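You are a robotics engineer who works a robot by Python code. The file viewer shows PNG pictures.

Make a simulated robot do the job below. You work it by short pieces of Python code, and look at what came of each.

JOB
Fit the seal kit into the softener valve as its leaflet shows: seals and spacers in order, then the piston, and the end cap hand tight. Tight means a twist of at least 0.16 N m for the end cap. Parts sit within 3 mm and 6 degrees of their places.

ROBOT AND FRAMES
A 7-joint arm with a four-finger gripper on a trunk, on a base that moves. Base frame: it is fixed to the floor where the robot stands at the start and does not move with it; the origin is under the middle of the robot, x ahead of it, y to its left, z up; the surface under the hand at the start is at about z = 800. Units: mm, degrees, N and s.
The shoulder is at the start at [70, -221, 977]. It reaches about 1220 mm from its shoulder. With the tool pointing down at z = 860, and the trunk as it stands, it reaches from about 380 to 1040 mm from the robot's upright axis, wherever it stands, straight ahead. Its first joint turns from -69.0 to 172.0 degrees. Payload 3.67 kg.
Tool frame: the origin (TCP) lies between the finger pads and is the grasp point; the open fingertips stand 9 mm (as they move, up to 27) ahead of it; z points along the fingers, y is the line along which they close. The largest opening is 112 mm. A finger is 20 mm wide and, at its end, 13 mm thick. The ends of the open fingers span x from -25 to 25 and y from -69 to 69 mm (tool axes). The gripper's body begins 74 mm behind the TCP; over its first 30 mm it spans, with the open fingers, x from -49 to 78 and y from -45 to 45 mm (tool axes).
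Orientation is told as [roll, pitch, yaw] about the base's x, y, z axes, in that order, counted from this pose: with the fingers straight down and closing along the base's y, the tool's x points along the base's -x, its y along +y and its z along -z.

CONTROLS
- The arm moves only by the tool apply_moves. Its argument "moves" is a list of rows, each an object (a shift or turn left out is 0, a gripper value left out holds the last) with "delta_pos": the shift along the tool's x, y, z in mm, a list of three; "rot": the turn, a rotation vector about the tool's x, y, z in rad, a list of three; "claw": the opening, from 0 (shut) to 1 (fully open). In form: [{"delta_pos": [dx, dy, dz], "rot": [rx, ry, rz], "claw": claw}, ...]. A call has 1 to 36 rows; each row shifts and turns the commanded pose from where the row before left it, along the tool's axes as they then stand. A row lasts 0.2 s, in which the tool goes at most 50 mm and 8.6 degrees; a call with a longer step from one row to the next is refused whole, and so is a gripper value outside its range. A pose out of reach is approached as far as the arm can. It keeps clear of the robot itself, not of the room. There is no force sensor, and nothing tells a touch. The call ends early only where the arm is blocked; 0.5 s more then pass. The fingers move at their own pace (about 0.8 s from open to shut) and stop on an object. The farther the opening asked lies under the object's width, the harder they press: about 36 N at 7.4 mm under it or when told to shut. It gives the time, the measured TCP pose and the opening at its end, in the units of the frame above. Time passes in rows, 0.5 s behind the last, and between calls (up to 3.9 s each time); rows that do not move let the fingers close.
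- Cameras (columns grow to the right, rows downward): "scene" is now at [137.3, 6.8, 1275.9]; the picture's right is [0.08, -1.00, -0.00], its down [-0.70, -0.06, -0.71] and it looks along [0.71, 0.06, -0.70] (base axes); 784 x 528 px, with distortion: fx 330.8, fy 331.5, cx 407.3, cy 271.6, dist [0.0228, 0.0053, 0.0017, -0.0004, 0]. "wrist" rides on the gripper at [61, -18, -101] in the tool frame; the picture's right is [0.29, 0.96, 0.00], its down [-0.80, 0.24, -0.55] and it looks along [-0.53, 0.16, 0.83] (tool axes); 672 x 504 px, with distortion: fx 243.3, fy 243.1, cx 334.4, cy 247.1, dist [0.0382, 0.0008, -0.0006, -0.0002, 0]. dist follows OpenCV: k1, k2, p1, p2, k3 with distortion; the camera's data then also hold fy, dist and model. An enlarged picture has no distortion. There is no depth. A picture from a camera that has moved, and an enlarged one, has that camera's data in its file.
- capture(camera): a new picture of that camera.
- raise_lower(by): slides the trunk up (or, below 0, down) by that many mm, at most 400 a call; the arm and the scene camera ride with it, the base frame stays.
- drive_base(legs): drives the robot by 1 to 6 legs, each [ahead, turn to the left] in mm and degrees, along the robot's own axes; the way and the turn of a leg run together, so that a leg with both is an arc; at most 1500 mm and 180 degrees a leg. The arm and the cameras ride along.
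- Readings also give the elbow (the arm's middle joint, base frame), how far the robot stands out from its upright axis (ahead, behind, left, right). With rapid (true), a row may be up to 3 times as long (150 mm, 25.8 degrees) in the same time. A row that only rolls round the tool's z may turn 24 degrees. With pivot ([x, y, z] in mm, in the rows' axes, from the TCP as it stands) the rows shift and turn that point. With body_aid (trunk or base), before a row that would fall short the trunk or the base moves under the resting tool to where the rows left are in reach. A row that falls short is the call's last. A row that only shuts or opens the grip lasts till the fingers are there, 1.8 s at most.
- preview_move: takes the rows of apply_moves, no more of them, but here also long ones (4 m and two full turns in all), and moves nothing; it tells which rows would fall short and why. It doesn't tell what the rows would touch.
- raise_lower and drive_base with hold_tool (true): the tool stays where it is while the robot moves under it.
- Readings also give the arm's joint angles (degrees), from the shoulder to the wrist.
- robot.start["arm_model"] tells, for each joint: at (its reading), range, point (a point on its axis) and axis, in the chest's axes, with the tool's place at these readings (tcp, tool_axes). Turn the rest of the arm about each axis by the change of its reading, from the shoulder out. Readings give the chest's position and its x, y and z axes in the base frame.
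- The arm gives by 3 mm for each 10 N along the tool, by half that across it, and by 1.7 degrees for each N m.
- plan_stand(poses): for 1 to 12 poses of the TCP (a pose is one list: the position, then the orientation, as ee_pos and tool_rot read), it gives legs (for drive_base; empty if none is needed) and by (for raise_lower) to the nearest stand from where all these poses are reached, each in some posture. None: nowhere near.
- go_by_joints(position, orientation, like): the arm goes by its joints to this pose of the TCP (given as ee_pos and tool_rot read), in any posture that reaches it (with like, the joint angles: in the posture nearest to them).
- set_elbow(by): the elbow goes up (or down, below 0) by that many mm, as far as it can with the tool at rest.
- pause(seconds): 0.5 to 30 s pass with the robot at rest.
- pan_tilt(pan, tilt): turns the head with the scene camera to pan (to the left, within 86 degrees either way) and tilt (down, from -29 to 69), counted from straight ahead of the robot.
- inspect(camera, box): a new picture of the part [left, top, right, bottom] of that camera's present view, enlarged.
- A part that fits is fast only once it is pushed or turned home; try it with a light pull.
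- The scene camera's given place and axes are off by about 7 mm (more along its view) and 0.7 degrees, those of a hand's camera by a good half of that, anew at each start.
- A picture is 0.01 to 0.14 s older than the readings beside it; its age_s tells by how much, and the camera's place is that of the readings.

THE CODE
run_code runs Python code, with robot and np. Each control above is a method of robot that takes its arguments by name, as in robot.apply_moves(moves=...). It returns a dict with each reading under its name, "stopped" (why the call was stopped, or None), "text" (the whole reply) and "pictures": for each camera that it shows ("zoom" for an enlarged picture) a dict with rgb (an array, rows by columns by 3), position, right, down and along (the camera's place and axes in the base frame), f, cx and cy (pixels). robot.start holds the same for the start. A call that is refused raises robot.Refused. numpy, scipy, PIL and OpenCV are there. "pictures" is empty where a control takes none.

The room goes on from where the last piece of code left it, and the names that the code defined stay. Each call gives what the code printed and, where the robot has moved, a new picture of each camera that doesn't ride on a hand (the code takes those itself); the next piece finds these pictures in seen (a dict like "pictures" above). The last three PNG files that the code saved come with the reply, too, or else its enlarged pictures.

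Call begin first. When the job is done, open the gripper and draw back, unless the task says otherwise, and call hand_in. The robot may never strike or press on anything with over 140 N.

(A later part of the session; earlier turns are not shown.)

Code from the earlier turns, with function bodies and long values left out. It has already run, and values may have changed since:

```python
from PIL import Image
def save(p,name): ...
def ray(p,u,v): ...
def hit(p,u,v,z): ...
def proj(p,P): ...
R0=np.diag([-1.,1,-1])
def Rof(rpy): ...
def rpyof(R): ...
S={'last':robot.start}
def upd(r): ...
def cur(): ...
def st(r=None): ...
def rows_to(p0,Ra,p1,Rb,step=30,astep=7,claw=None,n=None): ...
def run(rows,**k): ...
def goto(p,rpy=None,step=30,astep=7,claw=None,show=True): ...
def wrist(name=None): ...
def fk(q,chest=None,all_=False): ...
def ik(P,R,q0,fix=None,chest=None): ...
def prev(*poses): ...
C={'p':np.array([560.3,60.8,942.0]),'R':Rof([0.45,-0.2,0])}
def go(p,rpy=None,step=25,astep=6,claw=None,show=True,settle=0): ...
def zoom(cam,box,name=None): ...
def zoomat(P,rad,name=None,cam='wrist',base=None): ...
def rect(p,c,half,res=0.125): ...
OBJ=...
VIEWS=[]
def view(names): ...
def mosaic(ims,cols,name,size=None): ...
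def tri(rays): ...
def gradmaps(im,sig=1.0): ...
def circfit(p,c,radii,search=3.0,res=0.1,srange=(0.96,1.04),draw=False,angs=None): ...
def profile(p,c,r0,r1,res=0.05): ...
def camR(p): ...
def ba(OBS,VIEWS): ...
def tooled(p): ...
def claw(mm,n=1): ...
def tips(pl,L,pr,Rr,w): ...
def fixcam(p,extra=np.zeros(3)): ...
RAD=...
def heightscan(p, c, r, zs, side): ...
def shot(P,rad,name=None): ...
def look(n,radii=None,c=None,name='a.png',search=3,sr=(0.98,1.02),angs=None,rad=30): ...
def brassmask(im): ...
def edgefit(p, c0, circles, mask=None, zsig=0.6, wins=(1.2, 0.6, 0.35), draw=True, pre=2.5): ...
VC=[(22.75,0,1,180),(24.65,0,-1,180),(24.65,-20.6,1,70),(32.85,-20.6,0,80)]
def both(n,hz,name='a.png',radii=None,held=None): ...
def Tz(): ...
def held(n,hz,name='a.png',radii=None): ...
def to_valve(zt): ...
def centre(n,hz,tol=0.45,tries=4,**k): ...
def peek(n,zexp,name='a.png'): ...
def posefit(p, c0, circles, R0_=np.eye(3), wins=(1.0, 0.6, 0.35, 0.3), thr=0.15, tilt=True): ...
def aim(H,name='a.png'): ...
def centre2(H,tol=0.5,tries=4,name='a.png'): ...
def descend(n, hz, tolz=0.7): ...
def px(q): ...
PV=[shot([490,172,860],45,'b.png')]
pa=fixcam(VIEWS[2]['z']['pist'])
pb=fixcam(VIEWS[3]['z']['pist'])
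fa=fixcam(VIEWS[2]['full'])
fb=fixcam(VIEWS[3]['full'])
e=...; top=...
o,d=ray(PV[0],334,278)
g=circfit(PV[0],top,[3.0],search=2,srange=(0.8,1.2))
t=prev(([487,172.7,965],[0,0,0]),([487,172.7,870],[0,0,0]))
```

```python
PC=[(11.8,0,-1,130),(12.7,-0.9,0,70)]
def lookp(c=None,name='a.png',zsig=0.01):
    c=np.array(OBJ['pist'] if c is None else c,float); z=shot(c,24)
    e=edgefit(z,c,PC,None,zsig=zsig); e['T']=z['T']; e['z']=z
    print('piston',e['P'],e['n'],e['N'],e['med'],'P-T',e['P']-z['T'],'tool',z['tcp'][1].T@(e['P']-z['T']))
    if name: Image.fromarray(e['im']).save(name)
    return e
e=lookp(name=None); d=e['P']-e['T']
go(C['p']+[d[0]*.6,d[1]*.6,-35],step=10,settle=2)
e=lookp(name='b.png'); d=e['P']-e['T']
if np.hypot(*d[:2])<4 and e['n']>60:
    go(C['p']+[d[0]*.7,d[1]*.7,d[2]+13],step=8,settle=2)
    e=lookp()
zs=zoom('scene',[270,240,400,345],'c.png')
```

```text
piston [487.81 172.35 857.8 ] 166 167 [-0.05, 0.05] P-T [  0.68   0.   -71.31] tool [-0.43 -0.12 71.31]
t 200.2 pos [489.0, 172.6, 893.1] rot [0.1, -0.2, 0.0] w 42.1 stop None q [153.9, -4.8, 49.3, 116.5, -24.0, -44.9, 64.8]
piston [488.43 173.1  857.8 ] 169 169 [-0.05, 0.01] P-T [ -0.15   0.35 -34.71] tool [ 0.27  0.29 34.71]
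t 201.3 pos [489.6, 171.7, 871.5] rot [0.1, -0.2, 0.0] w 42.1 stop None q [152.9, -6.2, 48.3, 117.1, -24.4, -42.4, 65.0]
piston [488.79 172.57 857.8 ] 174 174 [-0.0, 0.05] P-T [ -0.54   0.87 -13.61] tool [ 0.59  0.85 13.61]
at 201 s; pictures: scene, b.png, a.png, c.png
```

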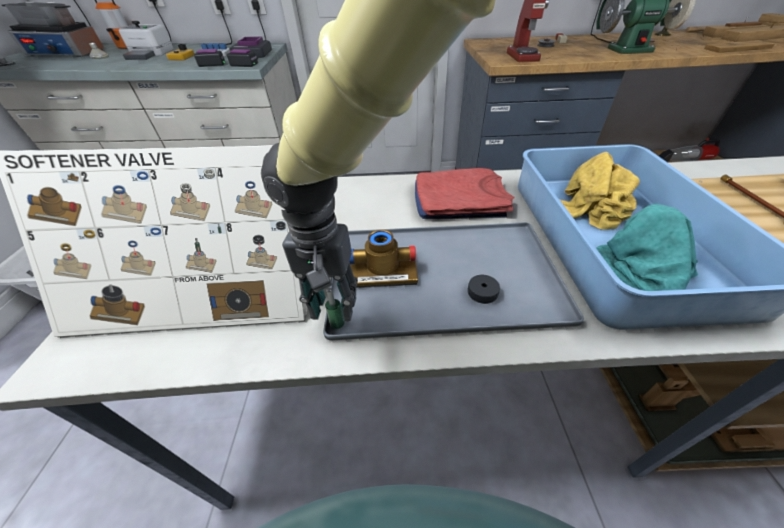

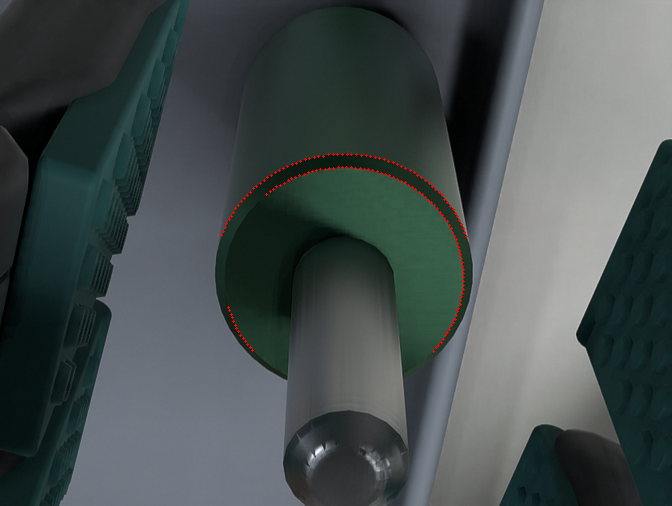

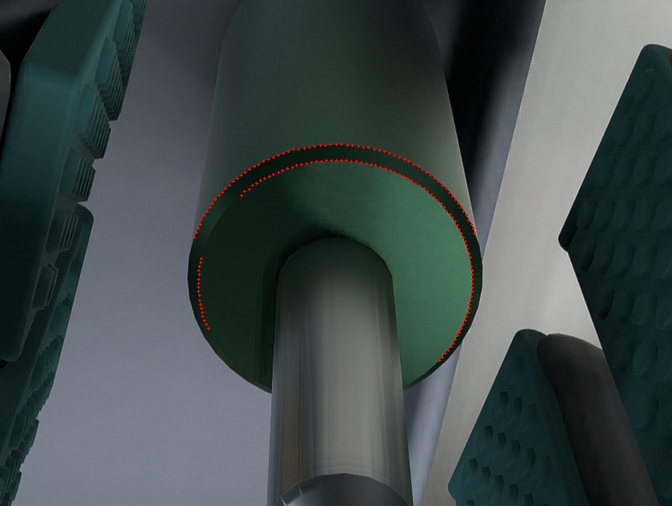

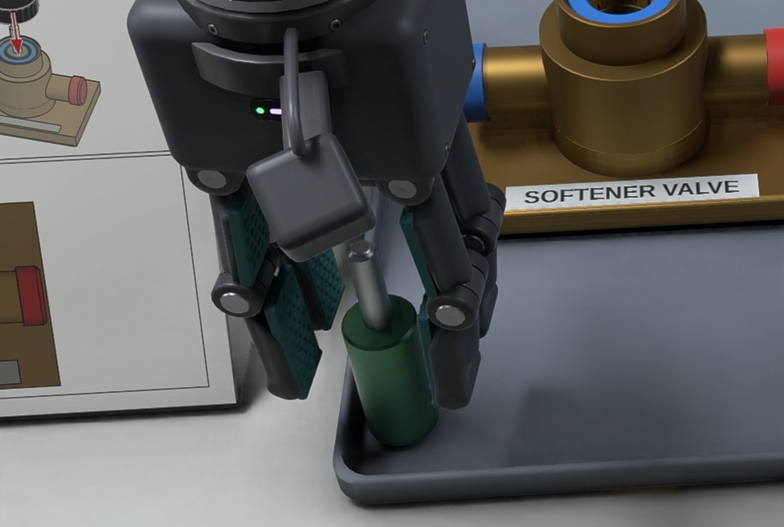

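```python
BOX=[270,130,420,243]
pre=fixcam(zoom('wrist',BOX))
claw(30); print(claw(19.5)); 
post=fixcam(zoom('wrist',BOX))
go(C['p']+[0,0,25],step=8,settle=2)
up=fixcam(zoom('wrist',BOX))
mosaic([(255*(p['rgb']/255.)**0.7).astype(np.uint8) for p in(pre,post,up)],3,'b.png',0.8)
T=Tz(); e=lookp(T+cur()[1]@[0.3,0.3,13.6],zsig=3)
```

```text
22.9
t 204.0 pos [488.8, 171.0, 896.1] rot [0.1, -0.2, 0.0] w 22.9 stop None q [154.2, -4.8, 49.2, 116.4, -23.4, -45.0, 64.2]
piston [489.4  171.69 882.25] 122 143 [-0.04, 0.06] P-T [  0.61   0.49 -13.85] tool [-0.56  0.46 13.86]
at 204 s; pictures: scene, b.png, a.png
```

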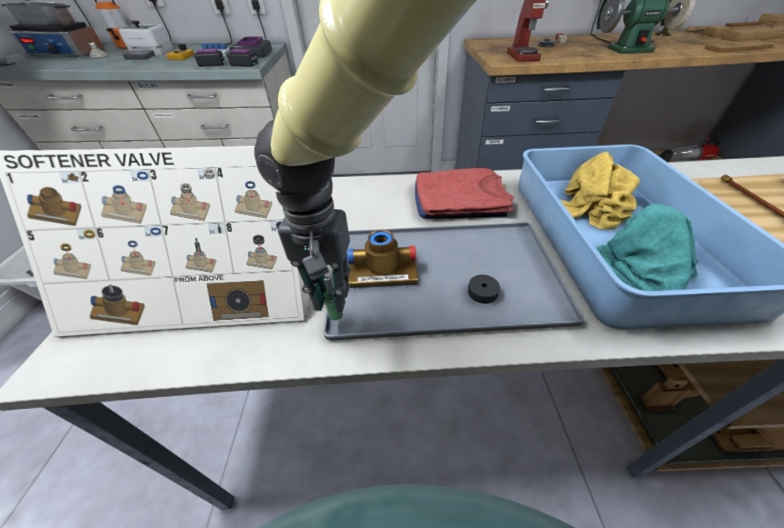

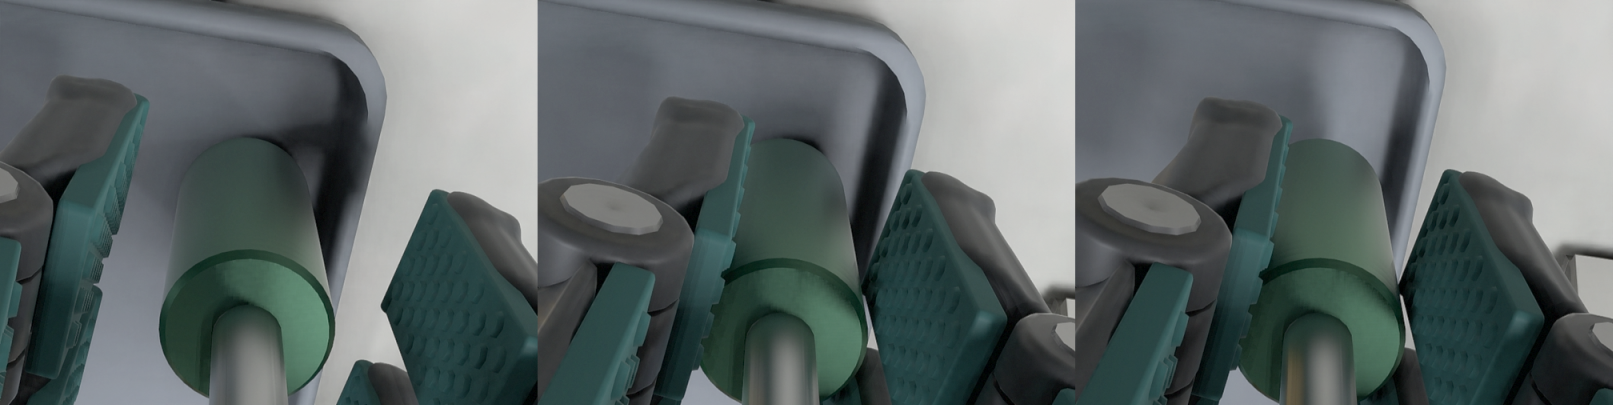

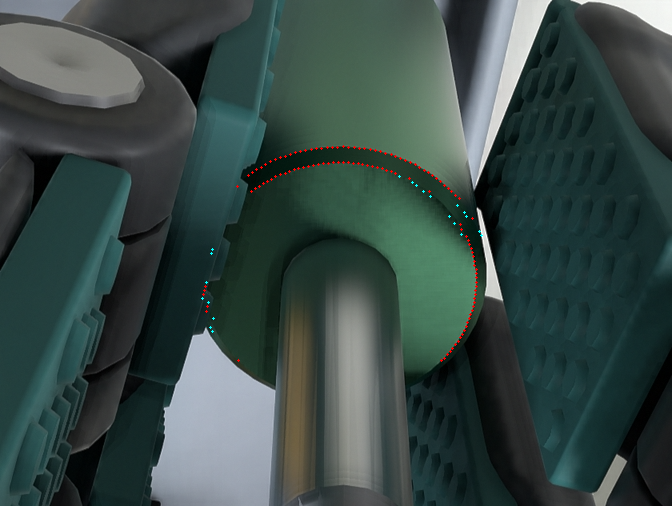

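```python
def intool(p): 
    q=tooled(p); 
    # a frame with z up that rides on the tool: x,z flipped
    for k in('position','right','down','along'): q[k]=R0@q[k]
    return q
def pbot(p,dz):
    q=intool(p)
    a=edgefit(q,[0,0.5,-13.7],[(11.8,0,-1,50),(12.7,-0.9,0,45)],None,zsig=0.01)
    b=edgefit(q,[0,0.5,-13.7-dz],[(12.7,0,0,40)],None,zsig=0.01,pre=1.25)
    print('top',a['P'],a['n'],'bottom',b['P'],b['n'],b['N'],'diff',b['P']-a['P']); return a,b
for dz in (52,53,54):
    a,b=pbot(pre,dz); a2,b2=pbot(up,dz)
mosaic([b['im'],b2['im']],2,'a.png')
```

```text
top [ -0.57   0.73 -13.7 ] 91 bottom [ -1.16   0.41 -65.7 ] 32 32 diff [ -0.59  -0.32 -52.  ]
top [  0.83   0.47 -13.7 ] 74 bottom [ -0.83   0.05 -65.7 ] 34 34 diff [ -1.66  -0.42 -52.  ]
top [ -0.57   0.73 -13.7 ] 91 bottom [ -0.9   0.5 -66.7] 32 32 diff [ -0.33  -0.24 -53.  ]
top [  0.83   0.47 -13.7 ] 74 bottom [ -0.56   0.13 -66.7 ] 34 34 diff [ -1.39  -0.34 -53.  ]
top [ -0.57   0.73 -13.7 ] 91 bottom [ -0.63   0.57 -67.7 ] 32 32 diff [ -0.06  -0.16 -54.  ]
top [  0.83   0.47 -13.7 ] 74 bottom [ -0.3    0.22 -67.7 ] 34 34 diff [ -1.13  -0.25 -54.  ]
at 204 s; pictures: a.png
```

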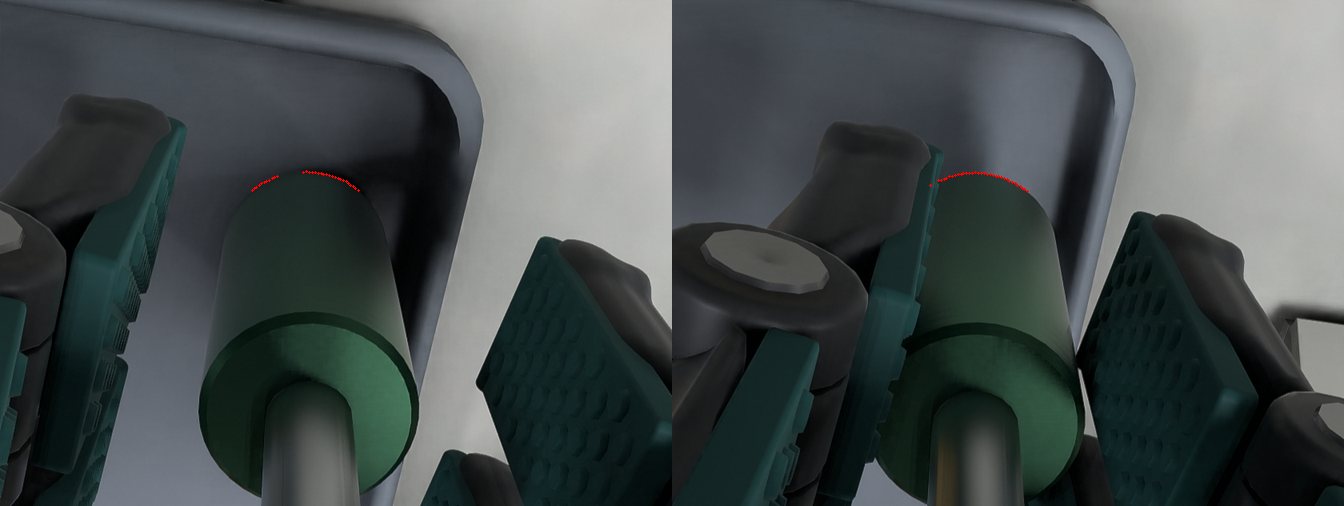

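```python
go([487,165,930],step=15,show=False); go([495,130,995],step=20,show=False)
go([632,109.5,995],[0.2,-1.15,0],step=25,show=False); go([632,109.5,964],step=8,settle=2)
def aimp(H,name='a.png',zc=None):
    T,Rt=cur(); z=shot(np.array(OBJ['valve']),34); Rt=z['tcp'][1]
    fv=edgefit(z,OBJ['valve'],VC[:2],brassmask(z['rgb']),zsig=0.01)
    P=z['T']+Rt@H; d=fv['P']-P
    print('valve',fv['P'],fv['n'],fv['N'],'| valve-held',d,'T',z['T'],'cmd',C['p'],S['last']['tool_rot'])
    if name: Image.fromarray(fv['im']).save(name)
    return d,z,fv
a,b=pbot(fixcam(zoom('wrist',BOX)),53.5)
HB=R0@b['P']; HT=R0@a['P']; print(HB,HT,'world lean',cur()[1]@(HB-HT))
d,z,fv=aimp(HB)
zs=zoom('scene',[315,175,450,266],'b.png')
```

```text
t 209.1 pos [631.9, 107.8, 962.2] rot [0.3, -1.0, 0.1] w 22.9 stop None q [149.2, 2.8, 43.2, 103.1, -27.5, -57.2, 53.3]
top [  0.81   0.5  -13.7 ] 72 bottom [ -0.53   0.23 -67.2 ] 33 36 diff [ -1.34  -0.27 -53.5 ]
[ 0.53  0.23 67.2 ] [-0.81  0.5  13.7 ] world lean [ -0.4    0.01 -53.52]
valve [634.83 109.34 890.5 ] 87 87 | valve-held [ 2.17  0.43 -5.22] T [632.02 108.33 962.92] cmd [632.  109.5 964. ] [0.3, -1.0, 0.1]
at 209 s; pictures: scene, a.png, b.png
```

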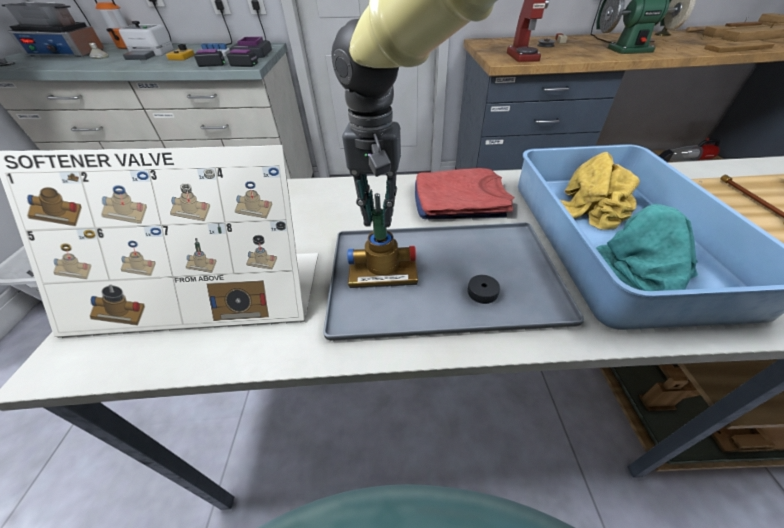

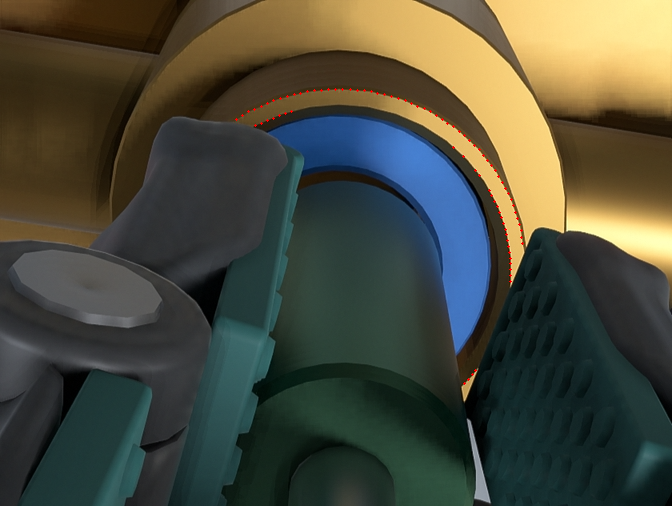

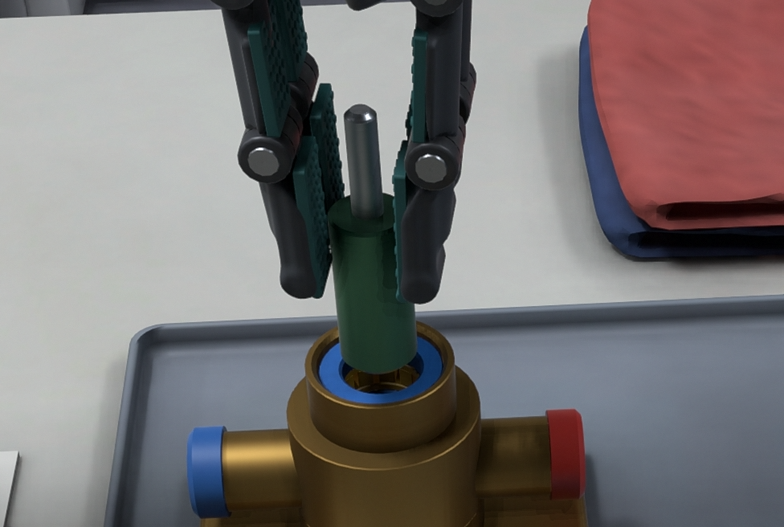

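```python
go(C['p']+[1.3,0.35,0],[0.2,-1.5,0],settle=2,show=False)
for i in range(4):
    d,z,fv=aimp(HB)
    if np.hypot(*d[:2])<0.5: break
    go(C['p']+[d[0]*.7,d[1]*.7,0],settle=2,show=False)
ok=np.hypot(*d[:2])<1
lag0=z['T'][2]-C['p'][2]
for dz in (5,4,4,5):
    if not ok: break
    go(C['p']+[d[0]*.5,d[1]*.5,-dz],step=1.5,settle=2,show=False)
    d,z,fv=aimp(HB); lag=z['T'][2]-C['p'][2]-lag0; print('lag',round(lag,1))
    ok=lag<2.6 and np.hypot(*d[:2])<2 and fv['n']>40
zs=zoom('scene',[315,175,450,266],'b.png')
```

```text
valve [634.49 108.91 890.5 ] 99 99 | valve-held [-0.54  0.14 -5.82] T [633.8  108.07 963.51] cmd [633.3  109.85 964.  ] [0.4, -1.5, 0.1]
valve [634.02 109.51 890.5 ] 108 111 | valve-held [-0.86 -0.36 -4.67] T [633.65 109.17 962.36] cmd [632.92 109.95 964.  ] [0.4, -1.5, 0.1]
valve [635.45 109.45 890.5 ] 119 119 | valve-held [ 0.27 -1.21 -5.06] T [633.95 110.08 962.75] cmd [632.32 109.7  964.  ] [0.3, -1.5, 0.1]
valve [634.62 109.14 890.5 ] 94 94 | valve-held [ 0.28  0.83 -5.17] T [633.23 107.61 962.86] cmd [632.51 108.85 964.  ] [0.4, -1.4, 0.0]
valve [634.18 108.59 890.5 ] 83 83 | valve-held [0.35 0.03 0.41] T [632.6  108.09 957.28] cmd [632.84 109.84 959.  ] [0.2, -1.5, 0.1]
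lag -0.6
valve [634.6 109.8 890.5] 71 71 | valve-held [-0.08  0.39  4.31] T [633.45 108.94 953.38] cmd [633.02 109.86 955.  ] [0.2, -1.5, 0.1]
lag -0.5
valve [633.75 109.03 890.5 ] 72 72 | valve-held [-1.37 -0.69  8.07] T [633.77 109.02 949.62] cmd [632.98 110.05 951.  ] [0.4, -1.6, 0.2]
lag -0.2
valve [635.4  109.75 890.5 ] 76 76 | valve-held [-0.41 -1.22 13.75] T [634.7  110.39 943.94] cmd [632.29 109.71 946.  ] [0.3, -1.4, 0.2]
lag -0.9
at 218 s; pictures: scene, a.png, b.png
```

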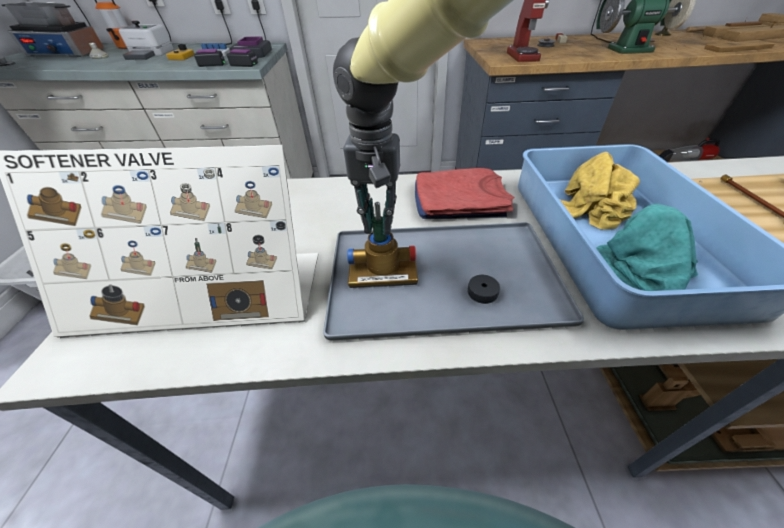

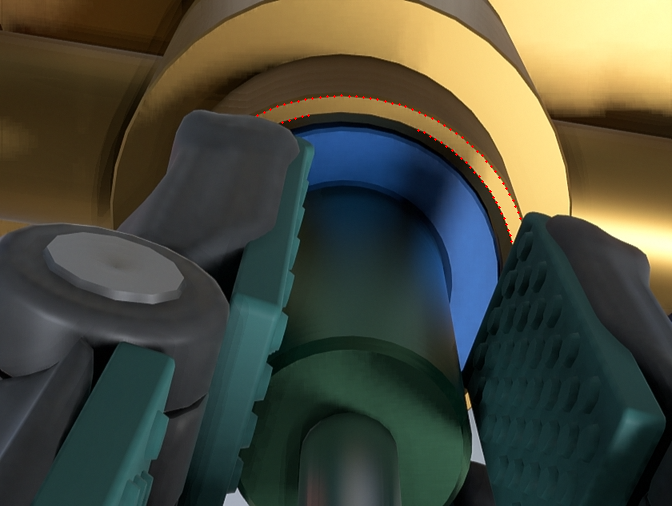

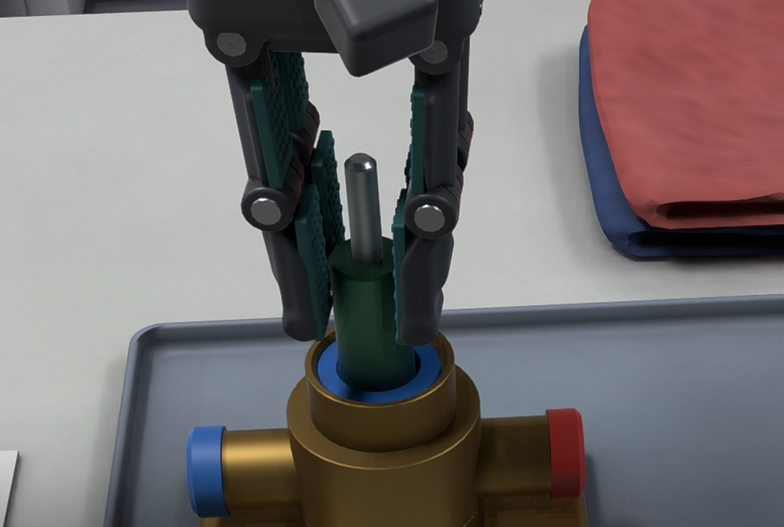

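```python
ok=True
for dz in (5,5,4,4,4):
    if not ok: break
    go(C['p']+[d[0]*.4,d[1]*.4,-dz],step=1.5,settle=2,show=False)
    d,z,fv=aimp(HB); lag=z['T'][2]-C['p'][2]-lag0; print('lag',round(lag,1))
    ok=lag<2.6 and np.hypot(*d[:2])<2 and fv['n']>40
zs=zoom('scene',[315,175,450,266],'b.png')
```

```text
valve [634.91 109.76 890.5 ] 66 66 | valve-held [ 0.   -0.56 17.4 ] T [633.8  109.74 940.29] cmd [632.13 109.22 941.  ] [0.3, -1.4, 0.2]
lag 0.4
valve [634.79 109.85 890.5 ] 64 64 | valve-held [-0.86  1.14 21.27] T [634.31 108.01 936.42] cmd [632.13 109.   936.  ] [0.4, -1.6, 0.0]
lag 1.6
valve [634.19 109.99 890.5 ] 54 54 | valve-held [ 0.24  0.38 26.27] T [632.61 108.91 931.42] cmd [631.79 109.45 932.  ] [0.4, -1.6, 0.0]
lag 0.6
valve [635.14 109.64 890.5 ] 53 53 | valve-held [ 0.52  0.67 29.79] T [633.63 108.27 927.9 ] cmd [631.88 109.61 928.  ] [0.4, -1.3, 0.1]
lag 1.0
valve [635.22 109.98 890.5 ] 51 51 | valve-held [ 0.34  0.66 32.73] T [633.65 108.62 924.96] cmd [632.09 109.88 924.  ] [0.4, -1.5, 0.1]
lag 2.1
at 224 s; pictures: scene, a.png, b.png
```

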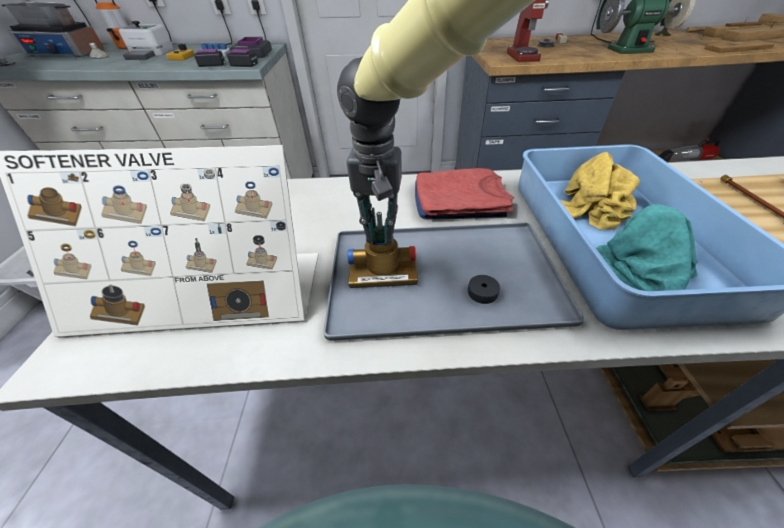

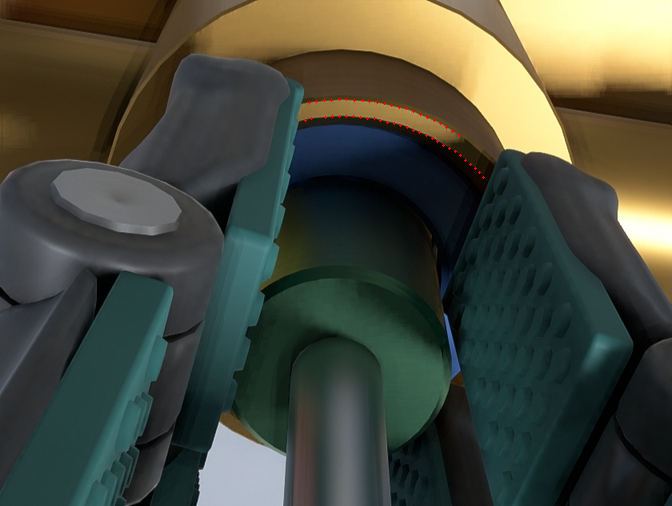

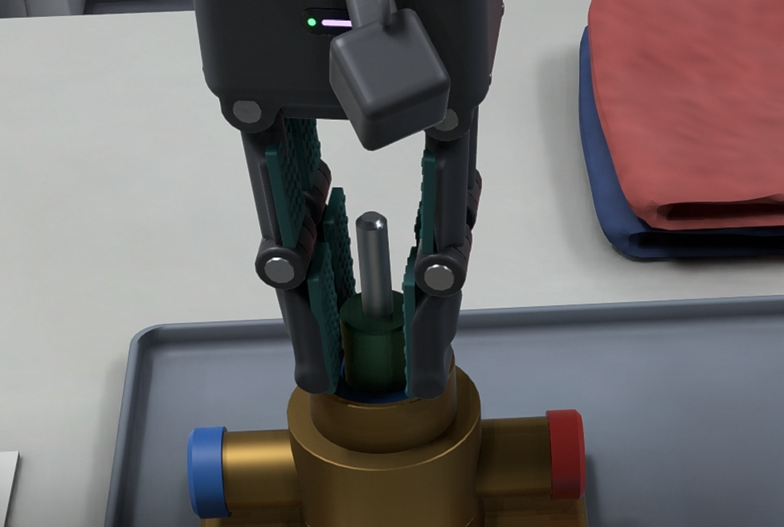

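```python
go(C['p']+[0.1,0.3,-3],step=1.5,settle=2,show=False); d,z,fv=aimp(HB,None)
print(claw(45)); robot.pause(seconds=0.5)
go(C['p']+[0,0,45],[0,0,0],step=10,settle=1)
zs=zoom('scene',[315,190,450,281],'b.png')
go([655,112,965],settle=2,show=False)
z=shot(np.array(OBJ['valve'])+[0,0,8],34)
fv=edgefit(z,OBJ['valve'],VC[:2],brassmask(z['rgb']),zsig=3,pre=1.25)
e=edgefit(z,fv['P']+[0,0,-1.5],PC,None,zsig=5)
print('valve',fv['P'],fv['n'],'piston top - rim',e['P']-fv['P'],e['n'],e['N']); Image.fromarray(e['im']).save('a.png')
```

```text
valve [634.37 109.71 890.5 ] 58 60 | valve-held [-0.24  1.17 37.27] T [633.5  108.08 920.42] cmd [632.19 110.18 921.  ] [0.2, -1.4, -0.1]
45.6
t 227.1 pos [634.0, 106.6, 967.9] rot [-0.2, -0.4, 0.1] w 45.5 stop None q [148.9, 3.1, 43.7, 102.3, -27.5, -58.7, 53.2]
valve [633.71 109.98 890.2 ] 292 piston top - rim [-0.38 -0.27 -2.05] 138 143
at 228 s; pictures: scene, b.png, a.png
```

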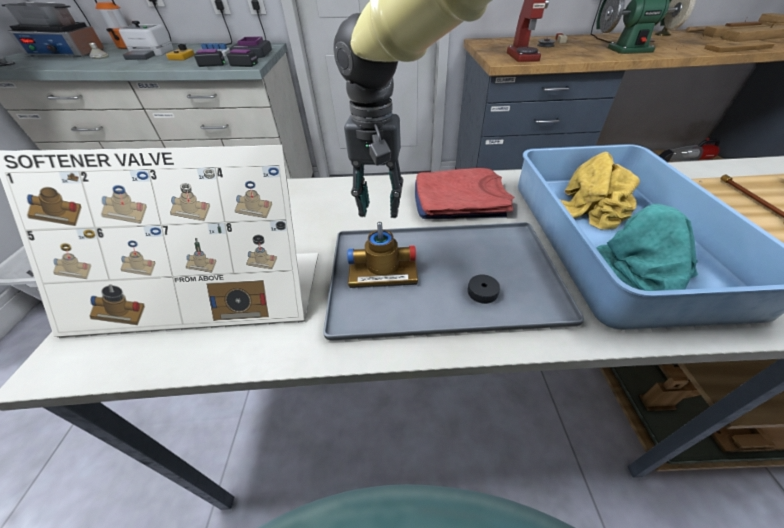

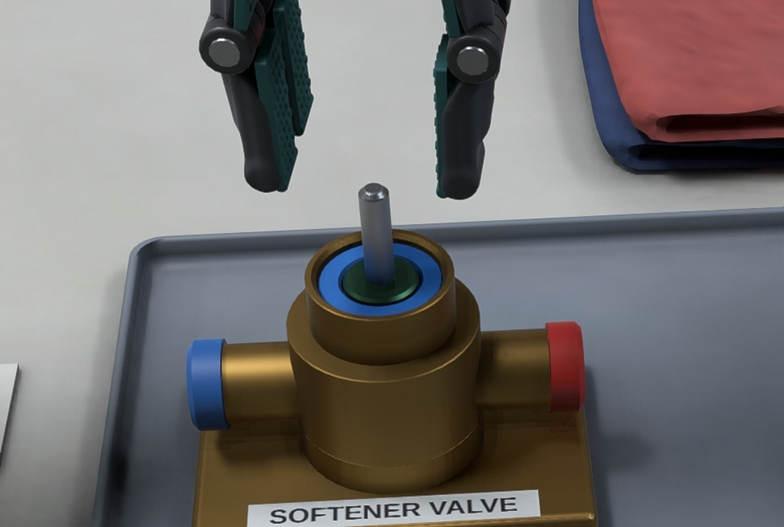

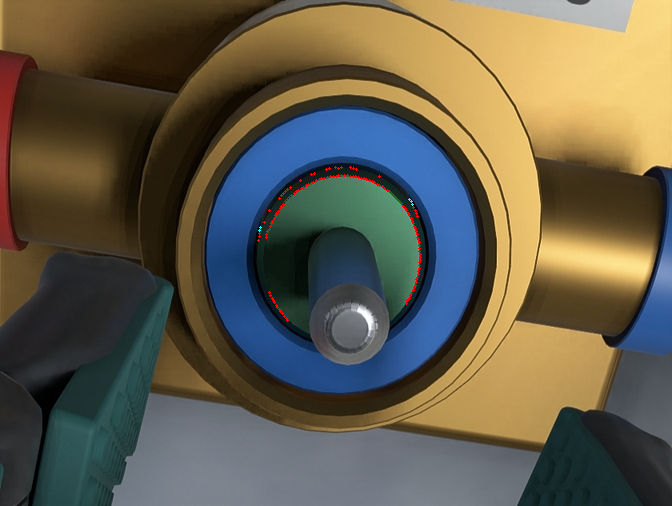

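```python
go([640,60,975],show=False); claw(80)
CV=[]
go([660,-60,930],show=False); go([642,-78,900],settle=2); CV.append(shot([586,-96,823],40))
go([600,-96,900],settle=2); CV.append(shot([586,-96,823],40))
go([545,-96,900],settle=2); CV.append(shot([586,-96,823],40))
mosaic([(255*(p['rgb']/255.)**0.7).astype(np.uint8) for p in CV],3,'a.png',0.8)
fs=[circfit(p,[586,-96.5,823],[6.0],search=4,srange=(0.9,1.1)) for p in CV]
P,e=tri([(f['o'],(f['c']-f['o'])/np.linalg.norm(f['c']-f['o'])) for f in fs]); print(P,e,[(f['c'],f['s']) for f in fs])
g=circfit(CV[0],P,[6.0],search=2,srange=(0.9,1.1)); print(g['c'],g['s'],[(float(a),float(b)) for a,b in profile(CV[0],g['c'],4,33) if b>0.025])
```

```text
t 232.7 pos [642.4, -78.3, 900.1] rot [-0.1, -0.1, 0.2] w 79.5 stop None q [149.5, 16.4, 31.3, 114.0, -37.0, -51.8, 46.4]
t 233.6 pos [601.5, -95.6, 900.5] rot [-0.1, -0.1, 0.2] w 79.4 stop None q [153.0, 18.5, 30.1, 120.0, -38.2, -50.1, 48.0]
t 234.9 pos [548.1, -96.6, 900.0] rot [-0.1, -0.1, 0.2] w 79.8 stop None q [157.0, 18.9, 30.2, 126.9, -38.1, -47.7, 51.0]
[585.39 -94.53 824.19] [0.35, 0.71, 0.97] [(array([585.21, -94.21, 823.  ]), np.float64(0.9372526451115936)), (array([585.95, -93.72, 823.  ]), np.float64(1.0073278627548878)), (array([585.91, -95.36, 823.  ]), np.float64(0.9499632194195582))]
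[585.16 -93.93 824.19] 0.963023067828424 [(5.3, 0.1076), (5.75, 0.1626), (29.25, 0.1135)]
at 235 s; pictures: scene, a.png
```

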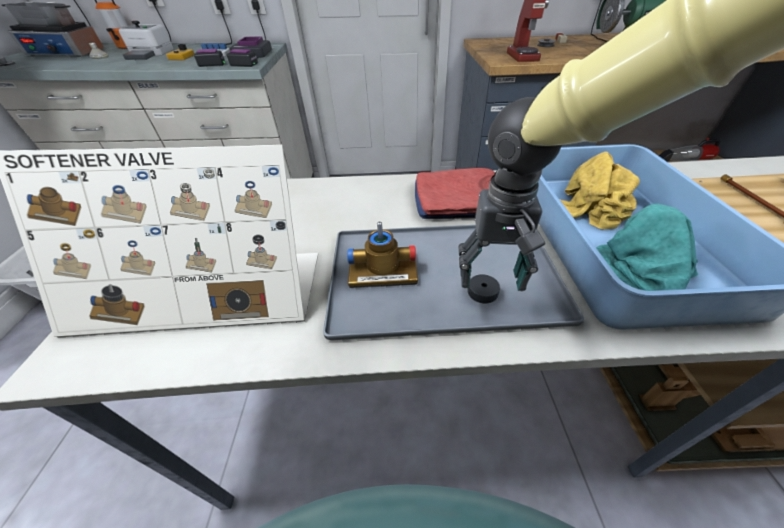

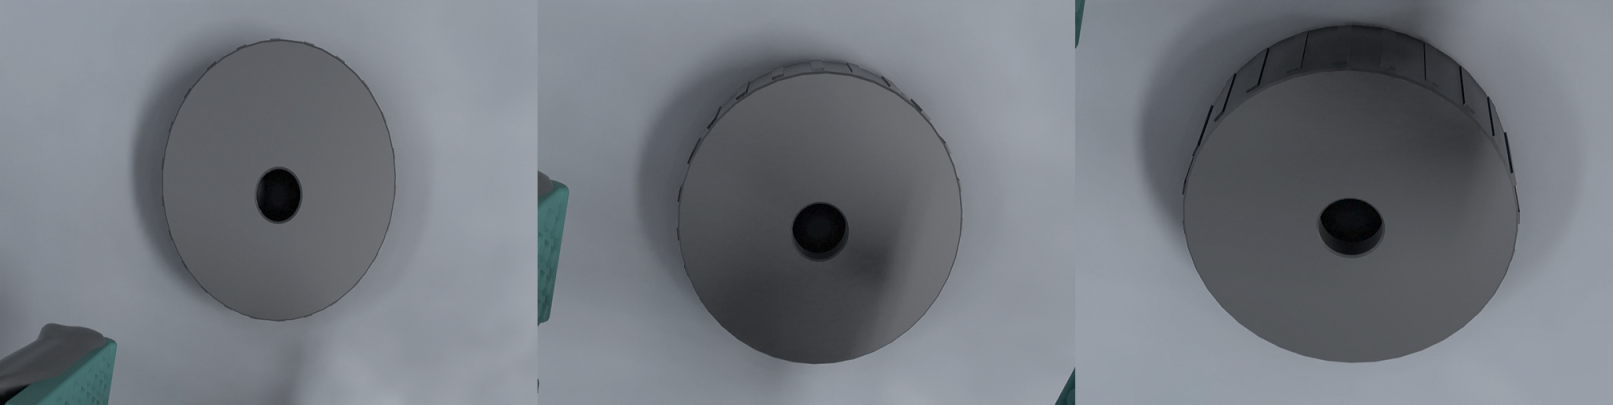

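```python
OBJ['cap']=[585.4,-94.5,823.7]; RAD['cap']=[5.75,29.25]
print(heightscan(CV[2],np.array(circfit(CV[2],OBJ['cap'],RAD['cap'])['c']),29.6,np.arange(0,26,0.1),1))
go([584,-94.5,880],settle=2); claw(76)
def look(n,radii=None,c=None,name='a.png',search=3,sr=(0.98,1.02),angs=None,rad=None):
    c=np.array(OBJ[n] if c is None else c,float); rad=rad or (38 if n=='cap' else 30)
    z=shot(c,rad); f=circfit(z,c,radii or RAD[n],search=search,draw=True,srange=sr,angs=angs); f['z']=z; f['T']=z['T']
    print(n,'c',f['c'],'s %.4f'%f['s'],'score %.2f'%f['score'],'T',z['T'],'c-T',f['c']-z['T'],'P-T',f['P']-z['T'])
    if name: mosaic([z['rgb'],f['im']],2,name)
    return f
f=descend('cap',12,tolz=1.0)
zs=zoom('scene',[420,225,555,316],'b.png')
```

```text
[(2.2, 0.01), (17.8, 0.017), (18.5, 0.023), (19.6, 0.133), (21.1, 0.016)]
t 235.9 pos [583.1, -94.8, 879.5] rot [-0.1, -0.1, 0.2] w 79.8 stop None q [152.7, 17.7, 29.4, 122.8, -39.3, -47.0, 49.8]
cap c [584.67 -94.58 823.7 ] s 1.0089 score 4.01 T [583.66 -95.17 879.02] c-T [  1.     0.59 -55.32] P-T [  0.48   0.42 -53.96]
cap c [585.33 -93.65 823.7 ] s 1.0015 score 4.10 T [585.59 -94.07 847.22] c-T [ -0.26   0.42 -23.52] P-T [ -0.35   0.4  -23.34]
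cap c [584.42 -94.86 823.7 ] s 1.0049 score 4.05 T [585.26 -95.17 837.22] c-T [ -0.85   0.31 -13.52] P-T [ -1.12   0.22 -12.98]
cap c [584.51 -94.17 823.7 ] s 1.0046 score 4.05 T [584.41 -94.72 835.77] c-T [  0.09   0.55 -12.07] P-T [ -0.17   0.47 -11.56]
at 240 s; pictures: scene, a.png, b.png
```

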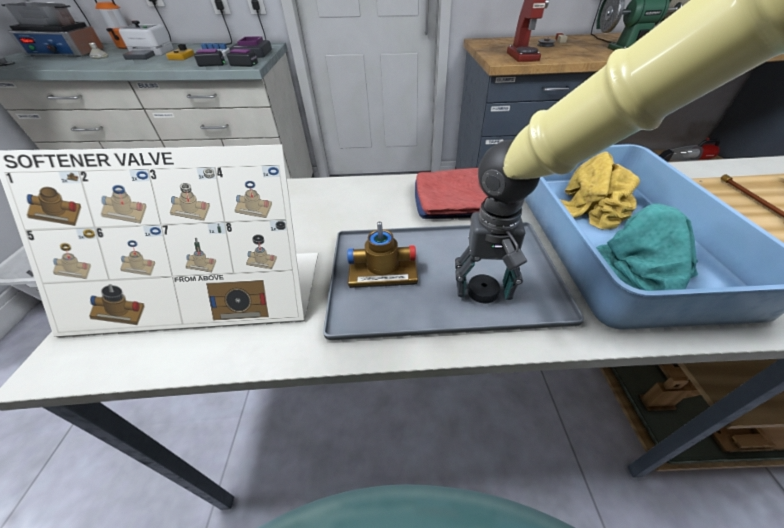

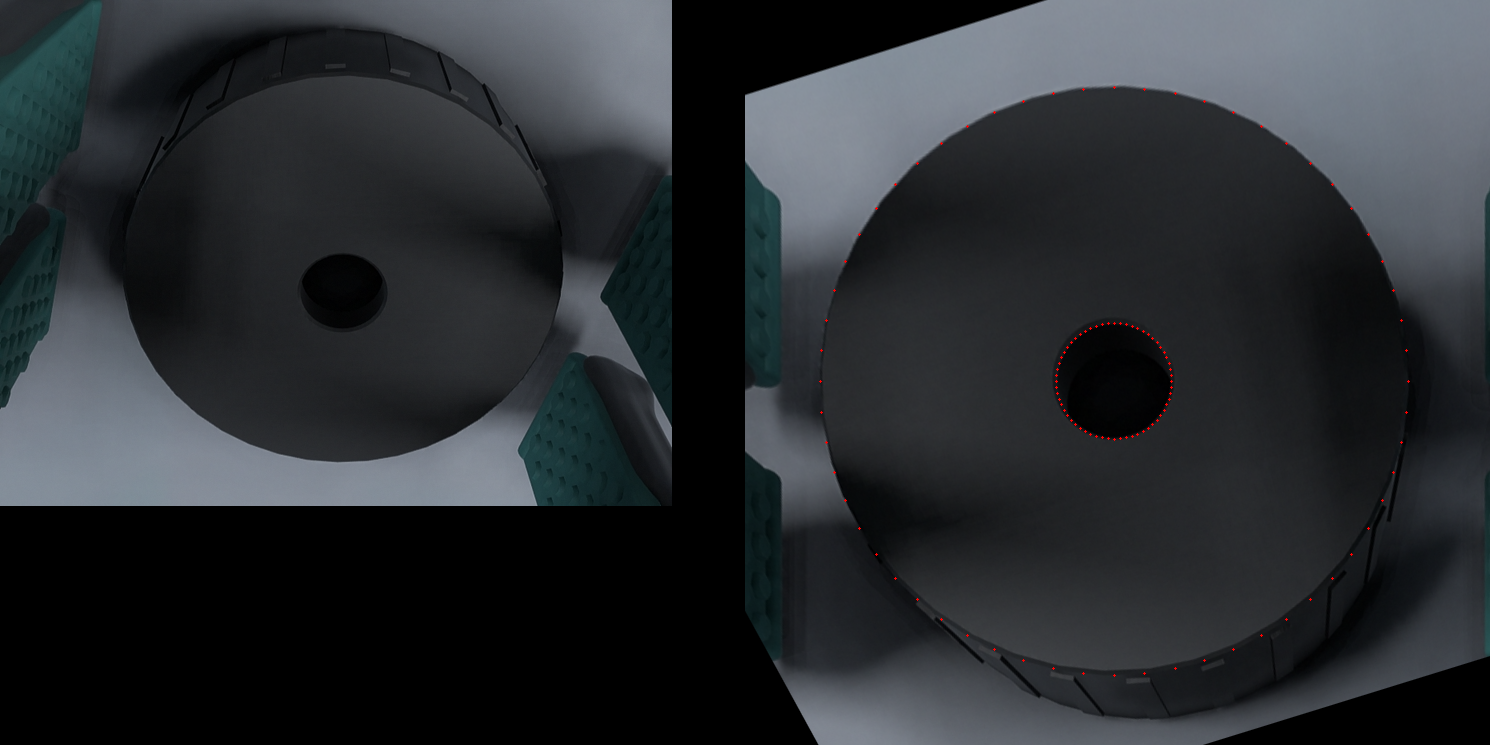

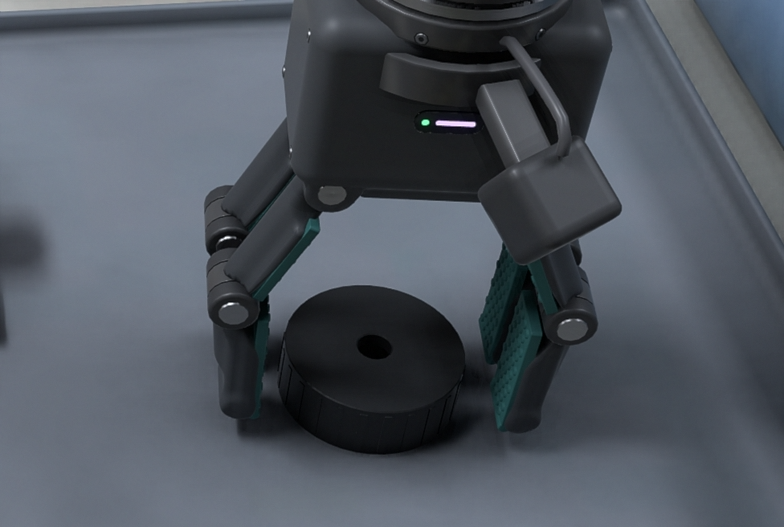

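```python
claw(65); print(claw(54.5))
go(C['p']+[0,0,25],step=8,settle=1)
def heldcap(hz=11.8,name='b.png'):
    T,Rt=cur(); z=shot(T+Rt@[0,0,hz],38); q=intool(z)
    f=circfit(q,[0,0.3,-hz],RAD['cap'],search=2,draw=True); print('cap in tool',R0@f['P'],R0@f['c'],'s %.4f sc %.2f'%(f['s'],f['score']),'w',S['last']['width'])
    if name: mosaic([z['rgb'],f['im']],2,name)
    return R0@f['P']
HC=heldcap()
if 56<S['last']['width']<61:
    go([C['p'][0],C['p'][1],990],step=25,show=False); go([633,109.7,990],step=25,show=False); go([633,109.7,965],step=6,settle=2)
    d,z,fv=aimp(HC+[0,0,10])
    zs=zoom('scene',[315,175,450,266],'c.png')
```

```text
57.7
t 242.5 pos [585.8, -94.0, 860.8] rot [-0.1, 0.0, 0.2] w 57.7 stop None q [151.5, 16.6, 28.5, 123.2, -39.8, -44.7, 50.0]
cap in tool [ 0.28  0.18 11.21] [-0.03  0.29 11.8 ] s 1.0054 sc 3.42 w 57.7
t 248.0 pos [635.2, 109.5, 965.8] rot [-0.1, 0.0, 0.2] w 57.7 stop None q [148.9, 2.6, 43.2, 102.1, -26.7, -58.6, 52.5]
valve [634.71 109.78 890.5 ] 69 79 | valve-held [  1.01  -0.05 -54.01] T [633.98 109.68 965.72] cmd [633.  109.7 965. ] [-0.1, 0.0, 0.2]
at 248 s; pictures: scene, b.png, a.png, c.png
```

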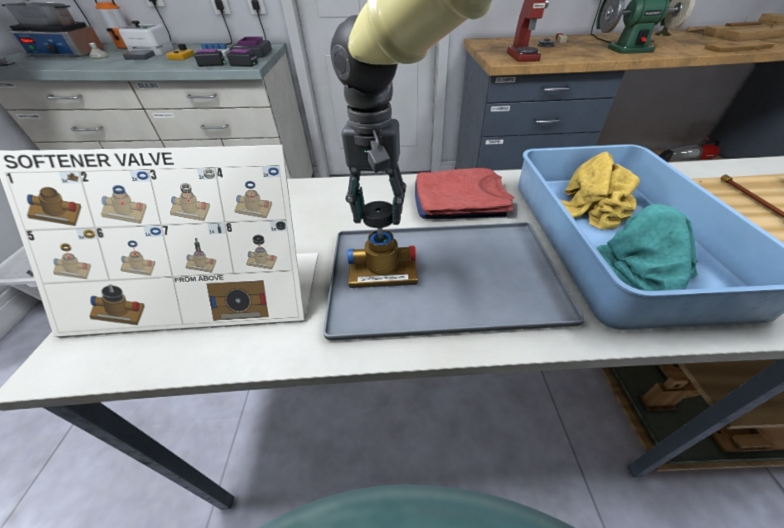

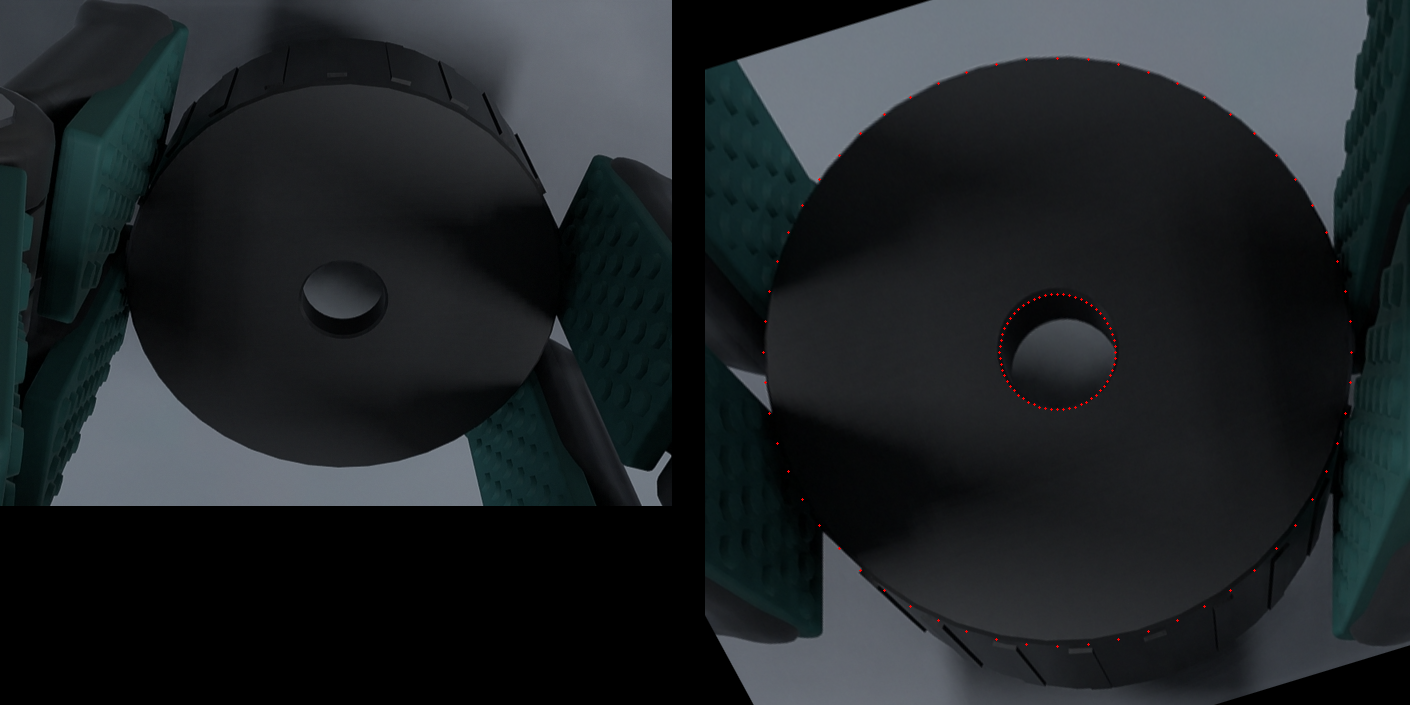

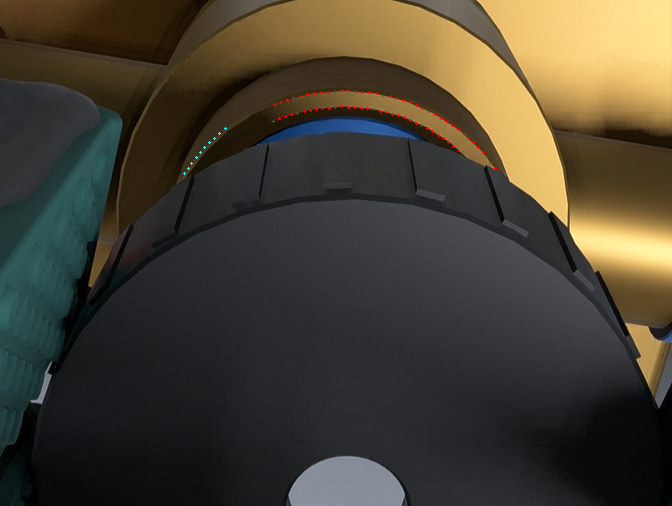

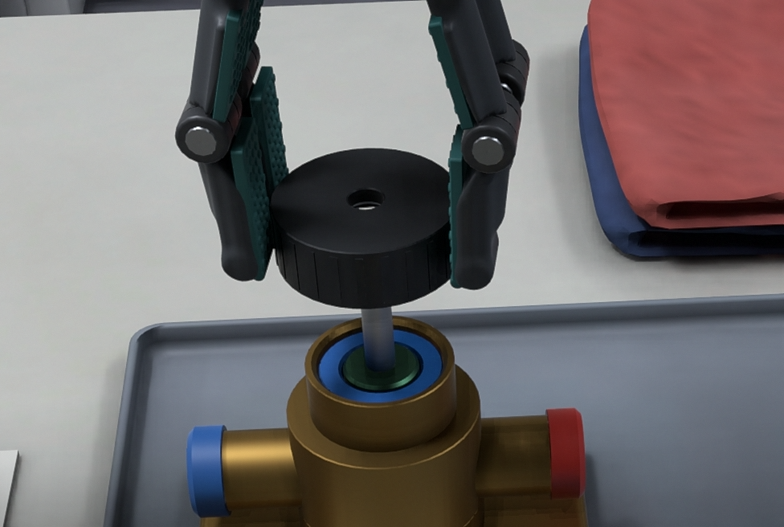

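```python
def shoulder(p,c,r=32.6,dz=-20.4,pre=2.5,arc=60): return edgefit(p,c,[(r,dz,-1,arc)],brassmask(p['rgb']),zsig=0.01,pre=pre)
tests=[fixcam(VIEWS[k]['z']['valve']) for k in (1,2,4)]+[shot(np.array(OBJ['valve'])-[8,0,15],40)]
for p in tests:
    fv=edgefit(p,OBJ['valve'],VC[:2],brassmask(p['rgb']),zsig=0.01,pre=1.25)
    s_=shoulder(p,fv['P'],pre=0); u=(p['position']-fv['P']); u=u[:2]/np.linalg.norm(u[:2]); dd=(s_['P']-fv['P'])[:2]
    print(fv['P'],'toward cam %.2f across %.2f'%(dd@u,np.cross(np.r_[u,0],np.r_[dd,0])[2]),s_['n'],s_['N'],'tan %.2f'%((np.linalg.norm((p['position']-fv['P'])[:2])-32.6)/(p['position'][2]-870)))
Image.fromarray(s_['im']).save('a.png')
```

```text
[634.54 108.98 890.5 ] toward cam -0.15 across -0.03 43 51 tan 0.25
[634.47 109.98 890.5 ] toward cam -0.06 across 0.46 35 52 tan 0.64
[634.39 108.91 890.5 ] toward cam -0.23 across -0.01 42 42 tan 0.41
[634.71 109.75 890.5 ] toward cam -0.10 across -0.20 51 51 tan 0.15
at 248 s; pictures: a.png
```

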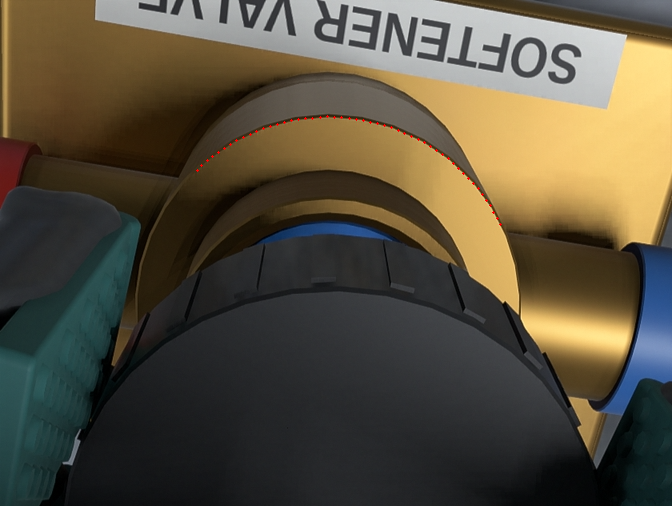

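```python
HC=np.array([0.1,0.25,11.6])
def aimc(name='a.png'):
    z=shot(np.array(OBJ['valve'])+[0,0,2],44); Rt=z['tcp'][1]
    fv=shoulder(z,OBJ['valve'],r=32.47); P=z['T']+Rt@(HC+[0,0,10]); d=fv['P']-P
    print('valve',fv['P'],fv['n'],fv['N'],'| valve-held',d[:2],'T',z['T'],'cmd',C['p'],'lag %.1f'%(z['T'][2]-C['p'][2]),S['last']['tool_rot'],S['last']['width'])
    if name: Image.fromarray(fv['im']).save(name)
    return d,z,fv
go(C['p']+[0.5,0,-20],step=4,settle=2,show=False)
for i in range(4):
    d,z,fv=aimc()
    if np.hypot(*d[:2])<0.6: break
    go(C['p']+[d[0]*.7,d[1]*.7,0],settle=2,show=False)
ok=np.hypot(*d[:2])<1.2
for dz in (4,3,4,5):
    if not ok: break
    go(C['p']+[d[0]*.5,d[1]*.5,-dz],step=1.5,settle=2,show=False)
    d,z,fv=aimc(); ok=z['T'][2]-C['p'][2]<2.5 and np.hypot(*d[:2])<2 and fv['n']>25
zs=zoom('scene',[315,175,450,266],'b.png')
```

```text
valve [634.23 110.3  890.5 ] 46 46 | valve-held [0.6  0.01] T [633.73 110.08 945.07] cmd [633.5 109.7 945. ] lag 0.1 [-0.1, 0.0, 0.2] 57.7
valve [634.18 110.24 890.5 ] 47 47 | valve-held [ 0.55 -0.05] T [633.73 110.08 945.07] cmd [633.92 109.71 945.  ] lag 0.1 [-0.1, 0.0, 0.2] 57.7
valve [634.59 108.78 890.5 ] 47 47 | valve-held [-0.13  0.03] T [634.83 108.53 941.12] cmd [634.2  109.68 941.  ] lag 0.1 [-0.1, 0.0, 0.2] 57.7
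valve [634.4 109.3 890.5] 48 48 | valve-held [-0.47 -0.54] T [634.98 109.63 938.12] cmd [634.13 109.7  938.  ] lag 0.1 [-0.1, 0.0, 0.2] 57.7
valve [634.2  109.56 890.5 ] 46 46 | valve-held [0.33 0.02] T [633.98 109.33 933.92] cmd [633.9  109.43 934.  ] lag -0.1 [-0.1, 0.0, 0.2] 57.7
valve [634.72 110.   890.5 ] 43 43 | valve-held [0.59 0.96] T [634.23 108.83 929.32] cmd [634.06 109.44 929.  ] lag 0.3 [-0.1, 0.0, 0.2] 57.7
at 255 s; pictures: scene, a.png, b.png
```

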